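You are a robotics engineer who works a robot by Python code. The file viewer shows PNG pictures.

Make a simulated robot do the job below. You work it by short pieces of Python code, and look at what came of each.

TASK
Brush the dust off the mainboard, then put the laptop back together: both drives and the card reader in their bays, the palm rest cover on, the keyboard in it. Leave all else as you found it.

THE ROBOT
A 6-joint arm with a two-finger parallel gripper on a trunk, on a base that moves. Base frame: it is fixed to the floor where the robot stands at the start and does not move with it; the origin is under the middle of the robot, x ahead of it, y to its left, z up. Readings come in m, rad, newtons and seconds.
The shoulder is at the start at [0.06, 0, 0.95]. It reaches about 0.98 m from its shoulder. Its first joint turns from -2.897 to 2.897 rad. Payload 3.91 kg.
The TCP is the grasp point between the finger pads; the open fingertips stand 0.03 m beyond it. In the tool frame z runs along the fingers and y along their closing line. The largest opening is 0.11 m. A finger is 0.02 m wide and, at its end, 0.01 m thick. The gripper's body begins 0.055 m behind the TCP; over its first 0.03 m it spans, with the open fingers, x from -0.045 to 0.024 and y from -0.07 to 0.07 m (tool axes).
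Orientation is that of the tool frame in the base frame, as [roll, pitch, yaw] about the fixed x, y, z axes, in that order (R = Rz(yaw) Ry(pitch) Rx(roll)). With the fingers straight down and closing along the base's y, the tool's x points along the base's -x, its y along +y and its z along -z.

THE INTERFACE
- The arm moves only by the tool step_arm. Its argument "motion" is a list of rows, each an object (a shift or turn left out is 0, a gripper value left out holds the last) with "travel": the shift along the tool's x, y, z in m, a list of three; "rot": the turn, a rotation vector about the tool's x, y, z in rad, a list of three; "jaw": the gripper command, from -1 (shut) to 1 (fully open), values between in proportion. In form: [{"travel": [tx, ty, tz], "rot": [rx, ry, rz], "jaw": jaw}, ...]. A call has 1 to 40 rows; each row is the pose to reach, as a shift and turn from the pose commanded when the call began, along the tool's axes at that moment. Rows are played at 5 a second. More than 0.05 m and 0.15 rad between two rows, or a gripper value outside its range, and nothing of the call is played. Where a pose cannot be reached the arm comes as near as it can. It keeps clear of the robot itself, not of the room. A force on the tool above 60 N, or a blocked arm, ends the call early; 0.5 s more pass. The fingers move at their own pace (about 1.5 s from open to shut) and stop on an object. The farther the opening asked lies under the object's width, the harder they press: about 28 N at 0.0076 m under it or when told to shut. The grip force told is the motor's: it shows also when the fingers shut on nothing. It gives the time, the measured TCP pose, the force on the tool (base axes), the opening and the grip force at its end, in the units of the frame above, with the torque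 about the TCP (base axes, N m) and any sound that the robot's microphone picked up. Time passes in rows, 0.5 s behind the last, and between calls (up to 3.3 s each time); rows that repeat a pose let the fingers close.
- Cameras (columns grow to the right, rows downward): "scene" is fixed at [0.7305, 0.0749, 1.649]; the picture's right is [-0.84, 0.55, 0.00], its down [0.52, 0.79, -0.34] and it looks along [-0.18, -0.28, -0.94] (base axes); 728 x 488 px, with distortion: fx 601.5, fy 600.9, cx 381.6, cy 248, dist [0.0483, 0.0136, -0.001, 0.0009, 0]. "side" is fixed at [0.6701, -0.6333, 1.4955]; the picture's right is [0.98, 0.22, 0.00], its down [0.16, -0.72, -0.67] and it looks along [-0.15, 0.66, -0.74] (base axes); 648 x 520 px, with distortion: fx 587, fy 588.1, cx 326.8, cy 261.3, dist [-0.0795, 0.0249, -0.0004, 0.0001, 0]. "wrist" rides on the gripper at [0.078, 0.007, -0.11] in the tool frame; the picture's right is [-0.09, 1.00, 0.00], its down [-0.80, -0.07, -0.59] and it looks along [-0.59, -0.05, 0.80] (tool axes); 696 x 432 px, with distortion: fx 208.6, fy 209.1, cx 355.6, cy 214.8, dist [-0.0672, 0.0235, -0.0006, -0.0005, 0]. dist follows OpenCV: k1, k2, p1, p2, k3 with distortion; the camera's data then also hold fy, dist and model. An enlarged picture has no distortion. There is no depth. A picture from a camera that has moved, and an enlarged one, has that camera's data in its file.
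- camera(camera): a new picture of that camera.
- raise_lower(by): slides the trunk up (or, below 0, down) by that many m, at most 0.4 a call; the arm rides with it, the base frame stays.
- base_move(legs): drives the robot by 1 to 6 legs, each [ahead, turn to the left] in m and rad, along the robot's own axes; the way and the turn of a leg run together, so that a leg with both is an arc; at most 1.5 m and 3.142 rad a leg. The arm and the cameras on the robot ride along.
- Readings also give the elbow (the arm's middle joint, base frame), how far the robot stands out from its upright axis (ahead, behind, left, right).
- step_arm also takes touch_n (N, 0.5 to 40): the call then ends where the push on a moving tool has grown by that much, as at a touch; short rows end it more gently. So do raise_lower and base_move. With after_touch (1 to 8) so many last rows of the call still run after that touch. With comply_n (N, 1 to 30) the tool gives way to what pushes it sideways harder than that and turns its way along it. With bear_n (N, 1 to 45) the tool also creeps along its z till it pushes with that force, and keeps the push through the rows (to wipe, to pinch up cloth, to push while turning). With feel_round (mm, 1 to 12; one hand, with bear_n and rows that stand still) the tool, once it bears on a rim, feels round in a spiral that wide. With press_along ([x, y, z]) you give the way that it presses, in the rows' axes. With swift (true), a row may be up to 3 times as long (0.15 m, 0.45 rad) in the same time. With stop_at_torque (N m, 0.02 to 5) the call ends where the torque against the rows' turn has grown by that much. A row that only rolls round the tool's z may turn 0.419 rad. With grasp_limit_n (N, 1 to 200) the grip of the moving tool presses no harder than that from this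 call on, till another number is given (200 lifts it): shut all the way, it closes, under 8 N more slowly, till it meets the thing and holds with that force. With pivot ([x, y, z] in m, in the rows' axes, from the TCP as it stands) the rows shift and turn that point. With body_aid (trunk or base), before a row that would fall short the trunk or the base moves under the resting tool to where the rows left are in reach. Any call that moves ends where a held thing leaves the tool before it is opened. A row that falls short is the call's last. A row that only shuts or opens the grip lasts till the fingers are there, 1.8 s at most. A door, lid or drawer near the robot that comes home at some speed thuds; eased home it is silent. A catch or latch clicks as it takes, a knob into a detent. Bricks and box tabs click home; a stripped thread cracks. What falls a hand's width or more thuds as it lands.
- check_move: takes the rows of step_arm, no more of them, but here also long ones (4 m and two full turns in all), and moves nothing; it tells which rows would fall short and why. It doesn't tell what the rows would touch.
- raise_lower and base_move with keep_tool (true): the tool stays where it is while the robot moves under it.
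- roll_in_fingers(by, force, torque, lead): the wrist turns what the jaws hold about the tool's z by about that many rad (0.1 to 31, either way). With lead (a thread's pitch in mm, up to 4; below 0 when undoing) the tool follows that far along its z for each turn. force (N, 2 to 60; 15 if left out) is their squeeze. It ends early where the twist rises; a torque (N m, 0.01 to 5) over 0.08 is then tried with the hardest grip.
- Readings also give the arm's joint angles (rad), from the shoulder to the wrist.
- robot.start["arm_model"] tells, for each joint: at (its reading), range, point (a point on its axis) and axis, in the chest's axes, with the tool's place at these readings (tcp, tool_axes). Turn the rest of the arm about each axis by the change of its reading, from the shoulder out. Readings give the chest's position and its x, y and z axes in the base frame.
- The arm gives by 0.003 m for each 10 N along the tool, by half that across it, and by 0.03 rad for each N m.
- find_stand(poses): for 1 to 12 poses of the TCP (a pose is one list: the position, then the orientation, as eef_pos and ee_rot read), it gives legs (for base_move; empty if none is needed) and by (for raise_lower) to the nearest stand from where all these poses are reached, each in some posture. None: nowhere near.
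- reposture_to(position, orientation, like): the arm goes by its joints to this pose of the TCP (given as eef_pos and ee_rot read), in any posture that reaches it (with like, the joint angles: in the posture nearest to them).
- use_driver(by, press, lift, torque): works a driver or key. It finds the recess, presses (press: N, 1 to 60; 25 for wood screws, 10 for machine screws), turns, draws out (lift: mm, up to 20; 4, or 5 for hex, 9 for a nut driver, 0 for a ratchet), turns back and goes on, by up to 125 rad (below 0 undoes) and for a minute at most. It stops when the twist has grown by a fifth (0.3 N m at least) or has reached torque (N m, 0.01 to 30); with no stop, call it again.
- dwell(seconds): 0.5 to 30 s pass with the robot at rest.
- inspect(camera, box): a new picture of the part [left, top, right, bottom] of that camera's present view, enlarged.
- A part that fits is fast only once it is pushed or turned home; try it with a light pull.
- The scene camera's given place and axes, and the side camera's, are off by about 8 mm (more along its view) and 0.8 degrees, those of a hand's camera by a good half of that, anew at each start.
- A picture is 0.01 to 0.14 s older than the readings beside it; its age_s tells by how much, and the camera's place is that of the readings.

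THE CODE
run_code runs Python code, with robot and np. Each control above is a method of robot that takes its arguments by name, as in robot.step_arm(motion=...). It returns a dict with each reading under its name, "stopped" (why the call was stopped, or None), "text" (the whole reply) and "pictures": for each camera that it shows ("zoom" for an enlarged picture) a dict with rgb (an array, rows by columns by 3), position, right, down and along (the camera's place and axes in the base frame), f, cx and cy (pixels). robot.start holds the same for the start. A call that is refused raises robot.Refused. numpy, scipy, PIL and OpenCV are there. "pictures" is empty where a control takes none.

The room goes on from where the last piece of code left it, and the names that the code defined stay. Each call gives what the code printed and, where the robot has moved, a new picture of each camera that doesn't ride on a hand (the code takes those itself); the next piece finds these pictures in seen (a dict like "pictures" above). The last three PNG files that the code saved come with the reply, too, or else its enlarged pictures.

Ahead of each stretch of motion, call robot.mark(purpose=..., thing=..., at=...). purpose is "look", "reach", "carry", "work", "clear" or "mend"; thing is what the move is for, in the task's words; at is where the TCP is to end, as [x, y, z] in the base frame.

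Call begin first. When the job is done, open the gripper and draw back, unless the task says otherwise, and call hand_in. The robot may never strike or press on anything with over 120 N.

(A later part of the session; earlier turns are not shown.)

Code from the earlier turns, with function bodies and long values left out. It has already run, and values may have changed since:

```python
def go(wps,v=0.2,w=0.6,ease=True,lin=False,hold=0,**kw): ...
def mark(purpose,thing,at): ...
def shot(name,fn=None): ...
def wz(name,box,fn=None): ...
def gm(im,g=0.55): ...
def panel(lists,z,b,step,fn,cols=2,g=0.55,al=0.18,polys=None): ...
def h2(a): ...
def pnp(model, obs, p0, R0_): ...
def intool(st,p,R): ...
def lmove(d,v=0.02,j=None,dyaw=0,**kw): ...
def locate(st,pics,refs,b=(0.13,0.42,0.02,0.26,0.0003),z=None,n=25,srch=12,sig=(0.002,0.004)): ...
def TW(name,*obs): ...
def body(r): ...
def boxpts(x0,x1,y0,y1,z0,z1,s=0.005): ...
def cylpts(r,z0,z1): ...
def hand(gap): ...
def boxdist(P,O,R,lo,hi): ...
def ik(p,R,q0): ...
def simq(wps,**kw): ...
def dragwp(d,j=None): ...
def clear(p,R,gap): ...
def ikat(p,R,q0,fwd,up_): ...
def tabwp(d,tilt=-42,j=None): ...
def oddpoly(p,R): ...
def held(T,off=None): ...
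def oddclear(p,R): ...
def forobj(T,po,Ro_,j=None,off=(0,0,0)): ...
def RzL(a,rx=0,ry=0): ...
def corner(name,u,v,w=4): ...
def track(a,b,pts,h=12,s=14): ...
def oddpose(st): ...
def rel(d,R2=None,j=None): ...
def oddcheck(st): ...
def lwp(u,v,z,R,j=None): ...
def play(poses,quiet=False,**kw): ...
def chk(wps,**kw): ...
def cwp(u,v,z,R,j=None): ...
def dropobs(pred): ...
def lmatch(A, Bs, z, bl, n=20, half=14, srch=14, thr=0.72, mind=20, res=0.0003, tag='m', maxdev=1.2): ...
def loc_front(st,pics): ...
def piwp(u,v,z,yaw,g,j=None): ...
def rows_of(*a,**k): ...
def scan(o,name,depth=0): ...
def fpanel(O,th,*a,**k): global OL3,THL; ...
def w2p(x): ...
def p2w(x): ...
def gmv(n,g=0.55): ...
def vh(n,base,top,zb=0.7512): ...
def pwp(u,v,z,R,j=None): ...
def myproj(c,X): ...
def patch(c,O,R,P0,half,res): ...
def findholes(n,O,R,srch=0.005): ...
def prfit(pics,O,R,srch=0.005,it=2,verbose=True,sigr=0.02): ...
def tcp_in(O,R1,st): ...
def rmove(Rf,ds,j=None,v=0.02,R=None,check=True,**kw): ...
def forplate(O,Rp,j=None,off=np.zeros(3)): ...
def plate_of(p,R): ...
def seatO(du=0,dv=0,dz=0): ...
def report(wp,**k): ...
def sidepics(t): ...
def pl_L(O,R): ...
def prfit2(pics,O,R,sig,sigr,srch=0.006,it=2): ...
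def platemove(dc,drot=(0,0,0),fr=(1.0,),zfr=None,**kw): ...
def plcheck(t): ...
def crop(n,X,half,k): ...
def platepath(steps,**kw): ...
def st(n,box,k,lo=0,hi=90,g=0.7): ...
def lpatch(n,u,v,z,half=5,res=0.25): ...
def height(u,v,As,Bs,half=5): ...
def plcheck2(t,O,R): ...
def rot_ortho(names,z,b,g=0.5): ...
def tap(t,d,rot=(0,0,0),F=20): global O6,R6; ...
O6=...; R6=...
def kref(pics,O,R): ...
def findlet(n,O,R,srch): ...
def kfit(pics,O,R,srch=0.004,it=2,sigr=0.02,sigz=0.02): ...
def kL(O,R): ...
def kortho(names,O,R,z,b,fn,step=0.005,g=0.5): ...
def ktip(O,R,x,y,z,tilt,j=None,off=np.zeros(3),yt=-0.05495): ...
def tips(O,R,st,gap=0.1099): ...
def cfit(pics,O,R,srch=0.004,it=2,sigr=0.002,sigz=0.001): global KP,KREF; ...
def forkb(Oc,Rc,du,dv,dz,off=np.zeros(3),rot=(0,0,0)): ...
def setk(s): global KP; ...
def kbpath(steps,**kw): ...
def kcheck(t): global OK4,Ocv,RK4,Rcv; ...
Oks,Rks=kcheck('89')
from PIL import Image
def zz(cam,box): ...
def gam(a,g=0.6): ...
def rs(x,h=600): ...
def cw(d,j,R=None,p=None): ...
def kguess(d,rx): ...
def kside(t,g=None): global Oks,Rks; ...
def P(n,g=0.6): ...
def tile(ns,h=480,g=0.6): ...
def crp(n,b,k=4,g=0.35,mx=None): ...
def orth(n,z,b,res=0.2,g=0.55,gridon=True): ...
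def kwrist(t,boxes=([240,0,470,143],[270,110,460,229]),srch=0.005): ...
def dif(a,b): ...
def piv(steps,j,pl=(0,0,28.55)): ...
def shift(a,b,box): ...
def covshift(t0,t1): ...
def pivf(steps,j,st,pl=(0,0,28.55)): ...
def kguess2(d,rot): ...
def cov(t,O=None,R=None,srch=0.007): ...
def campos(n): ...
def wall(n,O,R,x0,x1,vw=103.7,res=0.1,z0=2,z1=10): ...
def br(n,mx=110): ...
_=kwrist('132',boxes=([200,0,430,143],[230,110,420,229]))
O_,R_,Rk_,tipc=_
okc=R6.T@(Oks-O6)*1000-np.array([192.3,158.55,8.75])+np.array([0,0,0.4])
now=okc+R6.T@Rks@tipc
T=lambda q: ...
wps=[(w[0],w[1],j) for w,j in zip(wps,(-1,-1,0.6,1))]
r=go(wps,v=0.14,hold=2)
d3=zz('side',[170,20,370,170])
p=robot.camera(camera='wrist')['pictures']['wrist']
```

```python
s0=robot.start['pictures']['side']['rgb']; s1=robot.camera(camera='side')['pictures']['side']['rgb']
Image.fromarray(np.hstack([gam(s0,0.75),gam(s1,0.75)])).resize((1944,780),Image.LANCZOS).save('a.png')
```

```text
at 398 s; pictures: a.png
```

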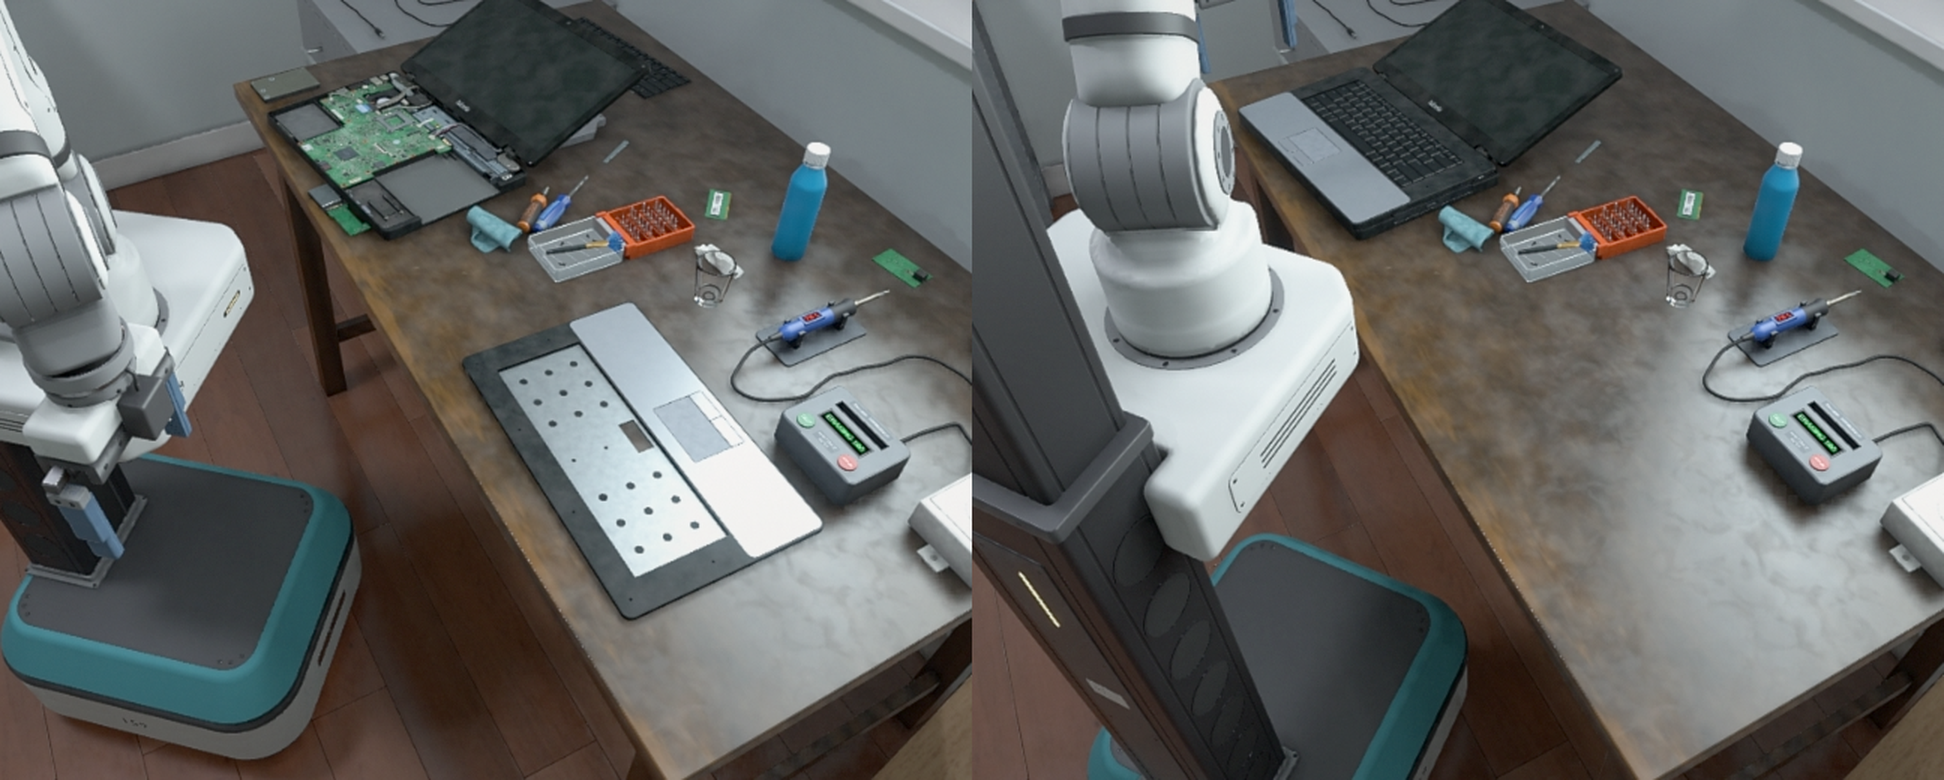

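Request:
hand_in()

```text
Handed in.
```

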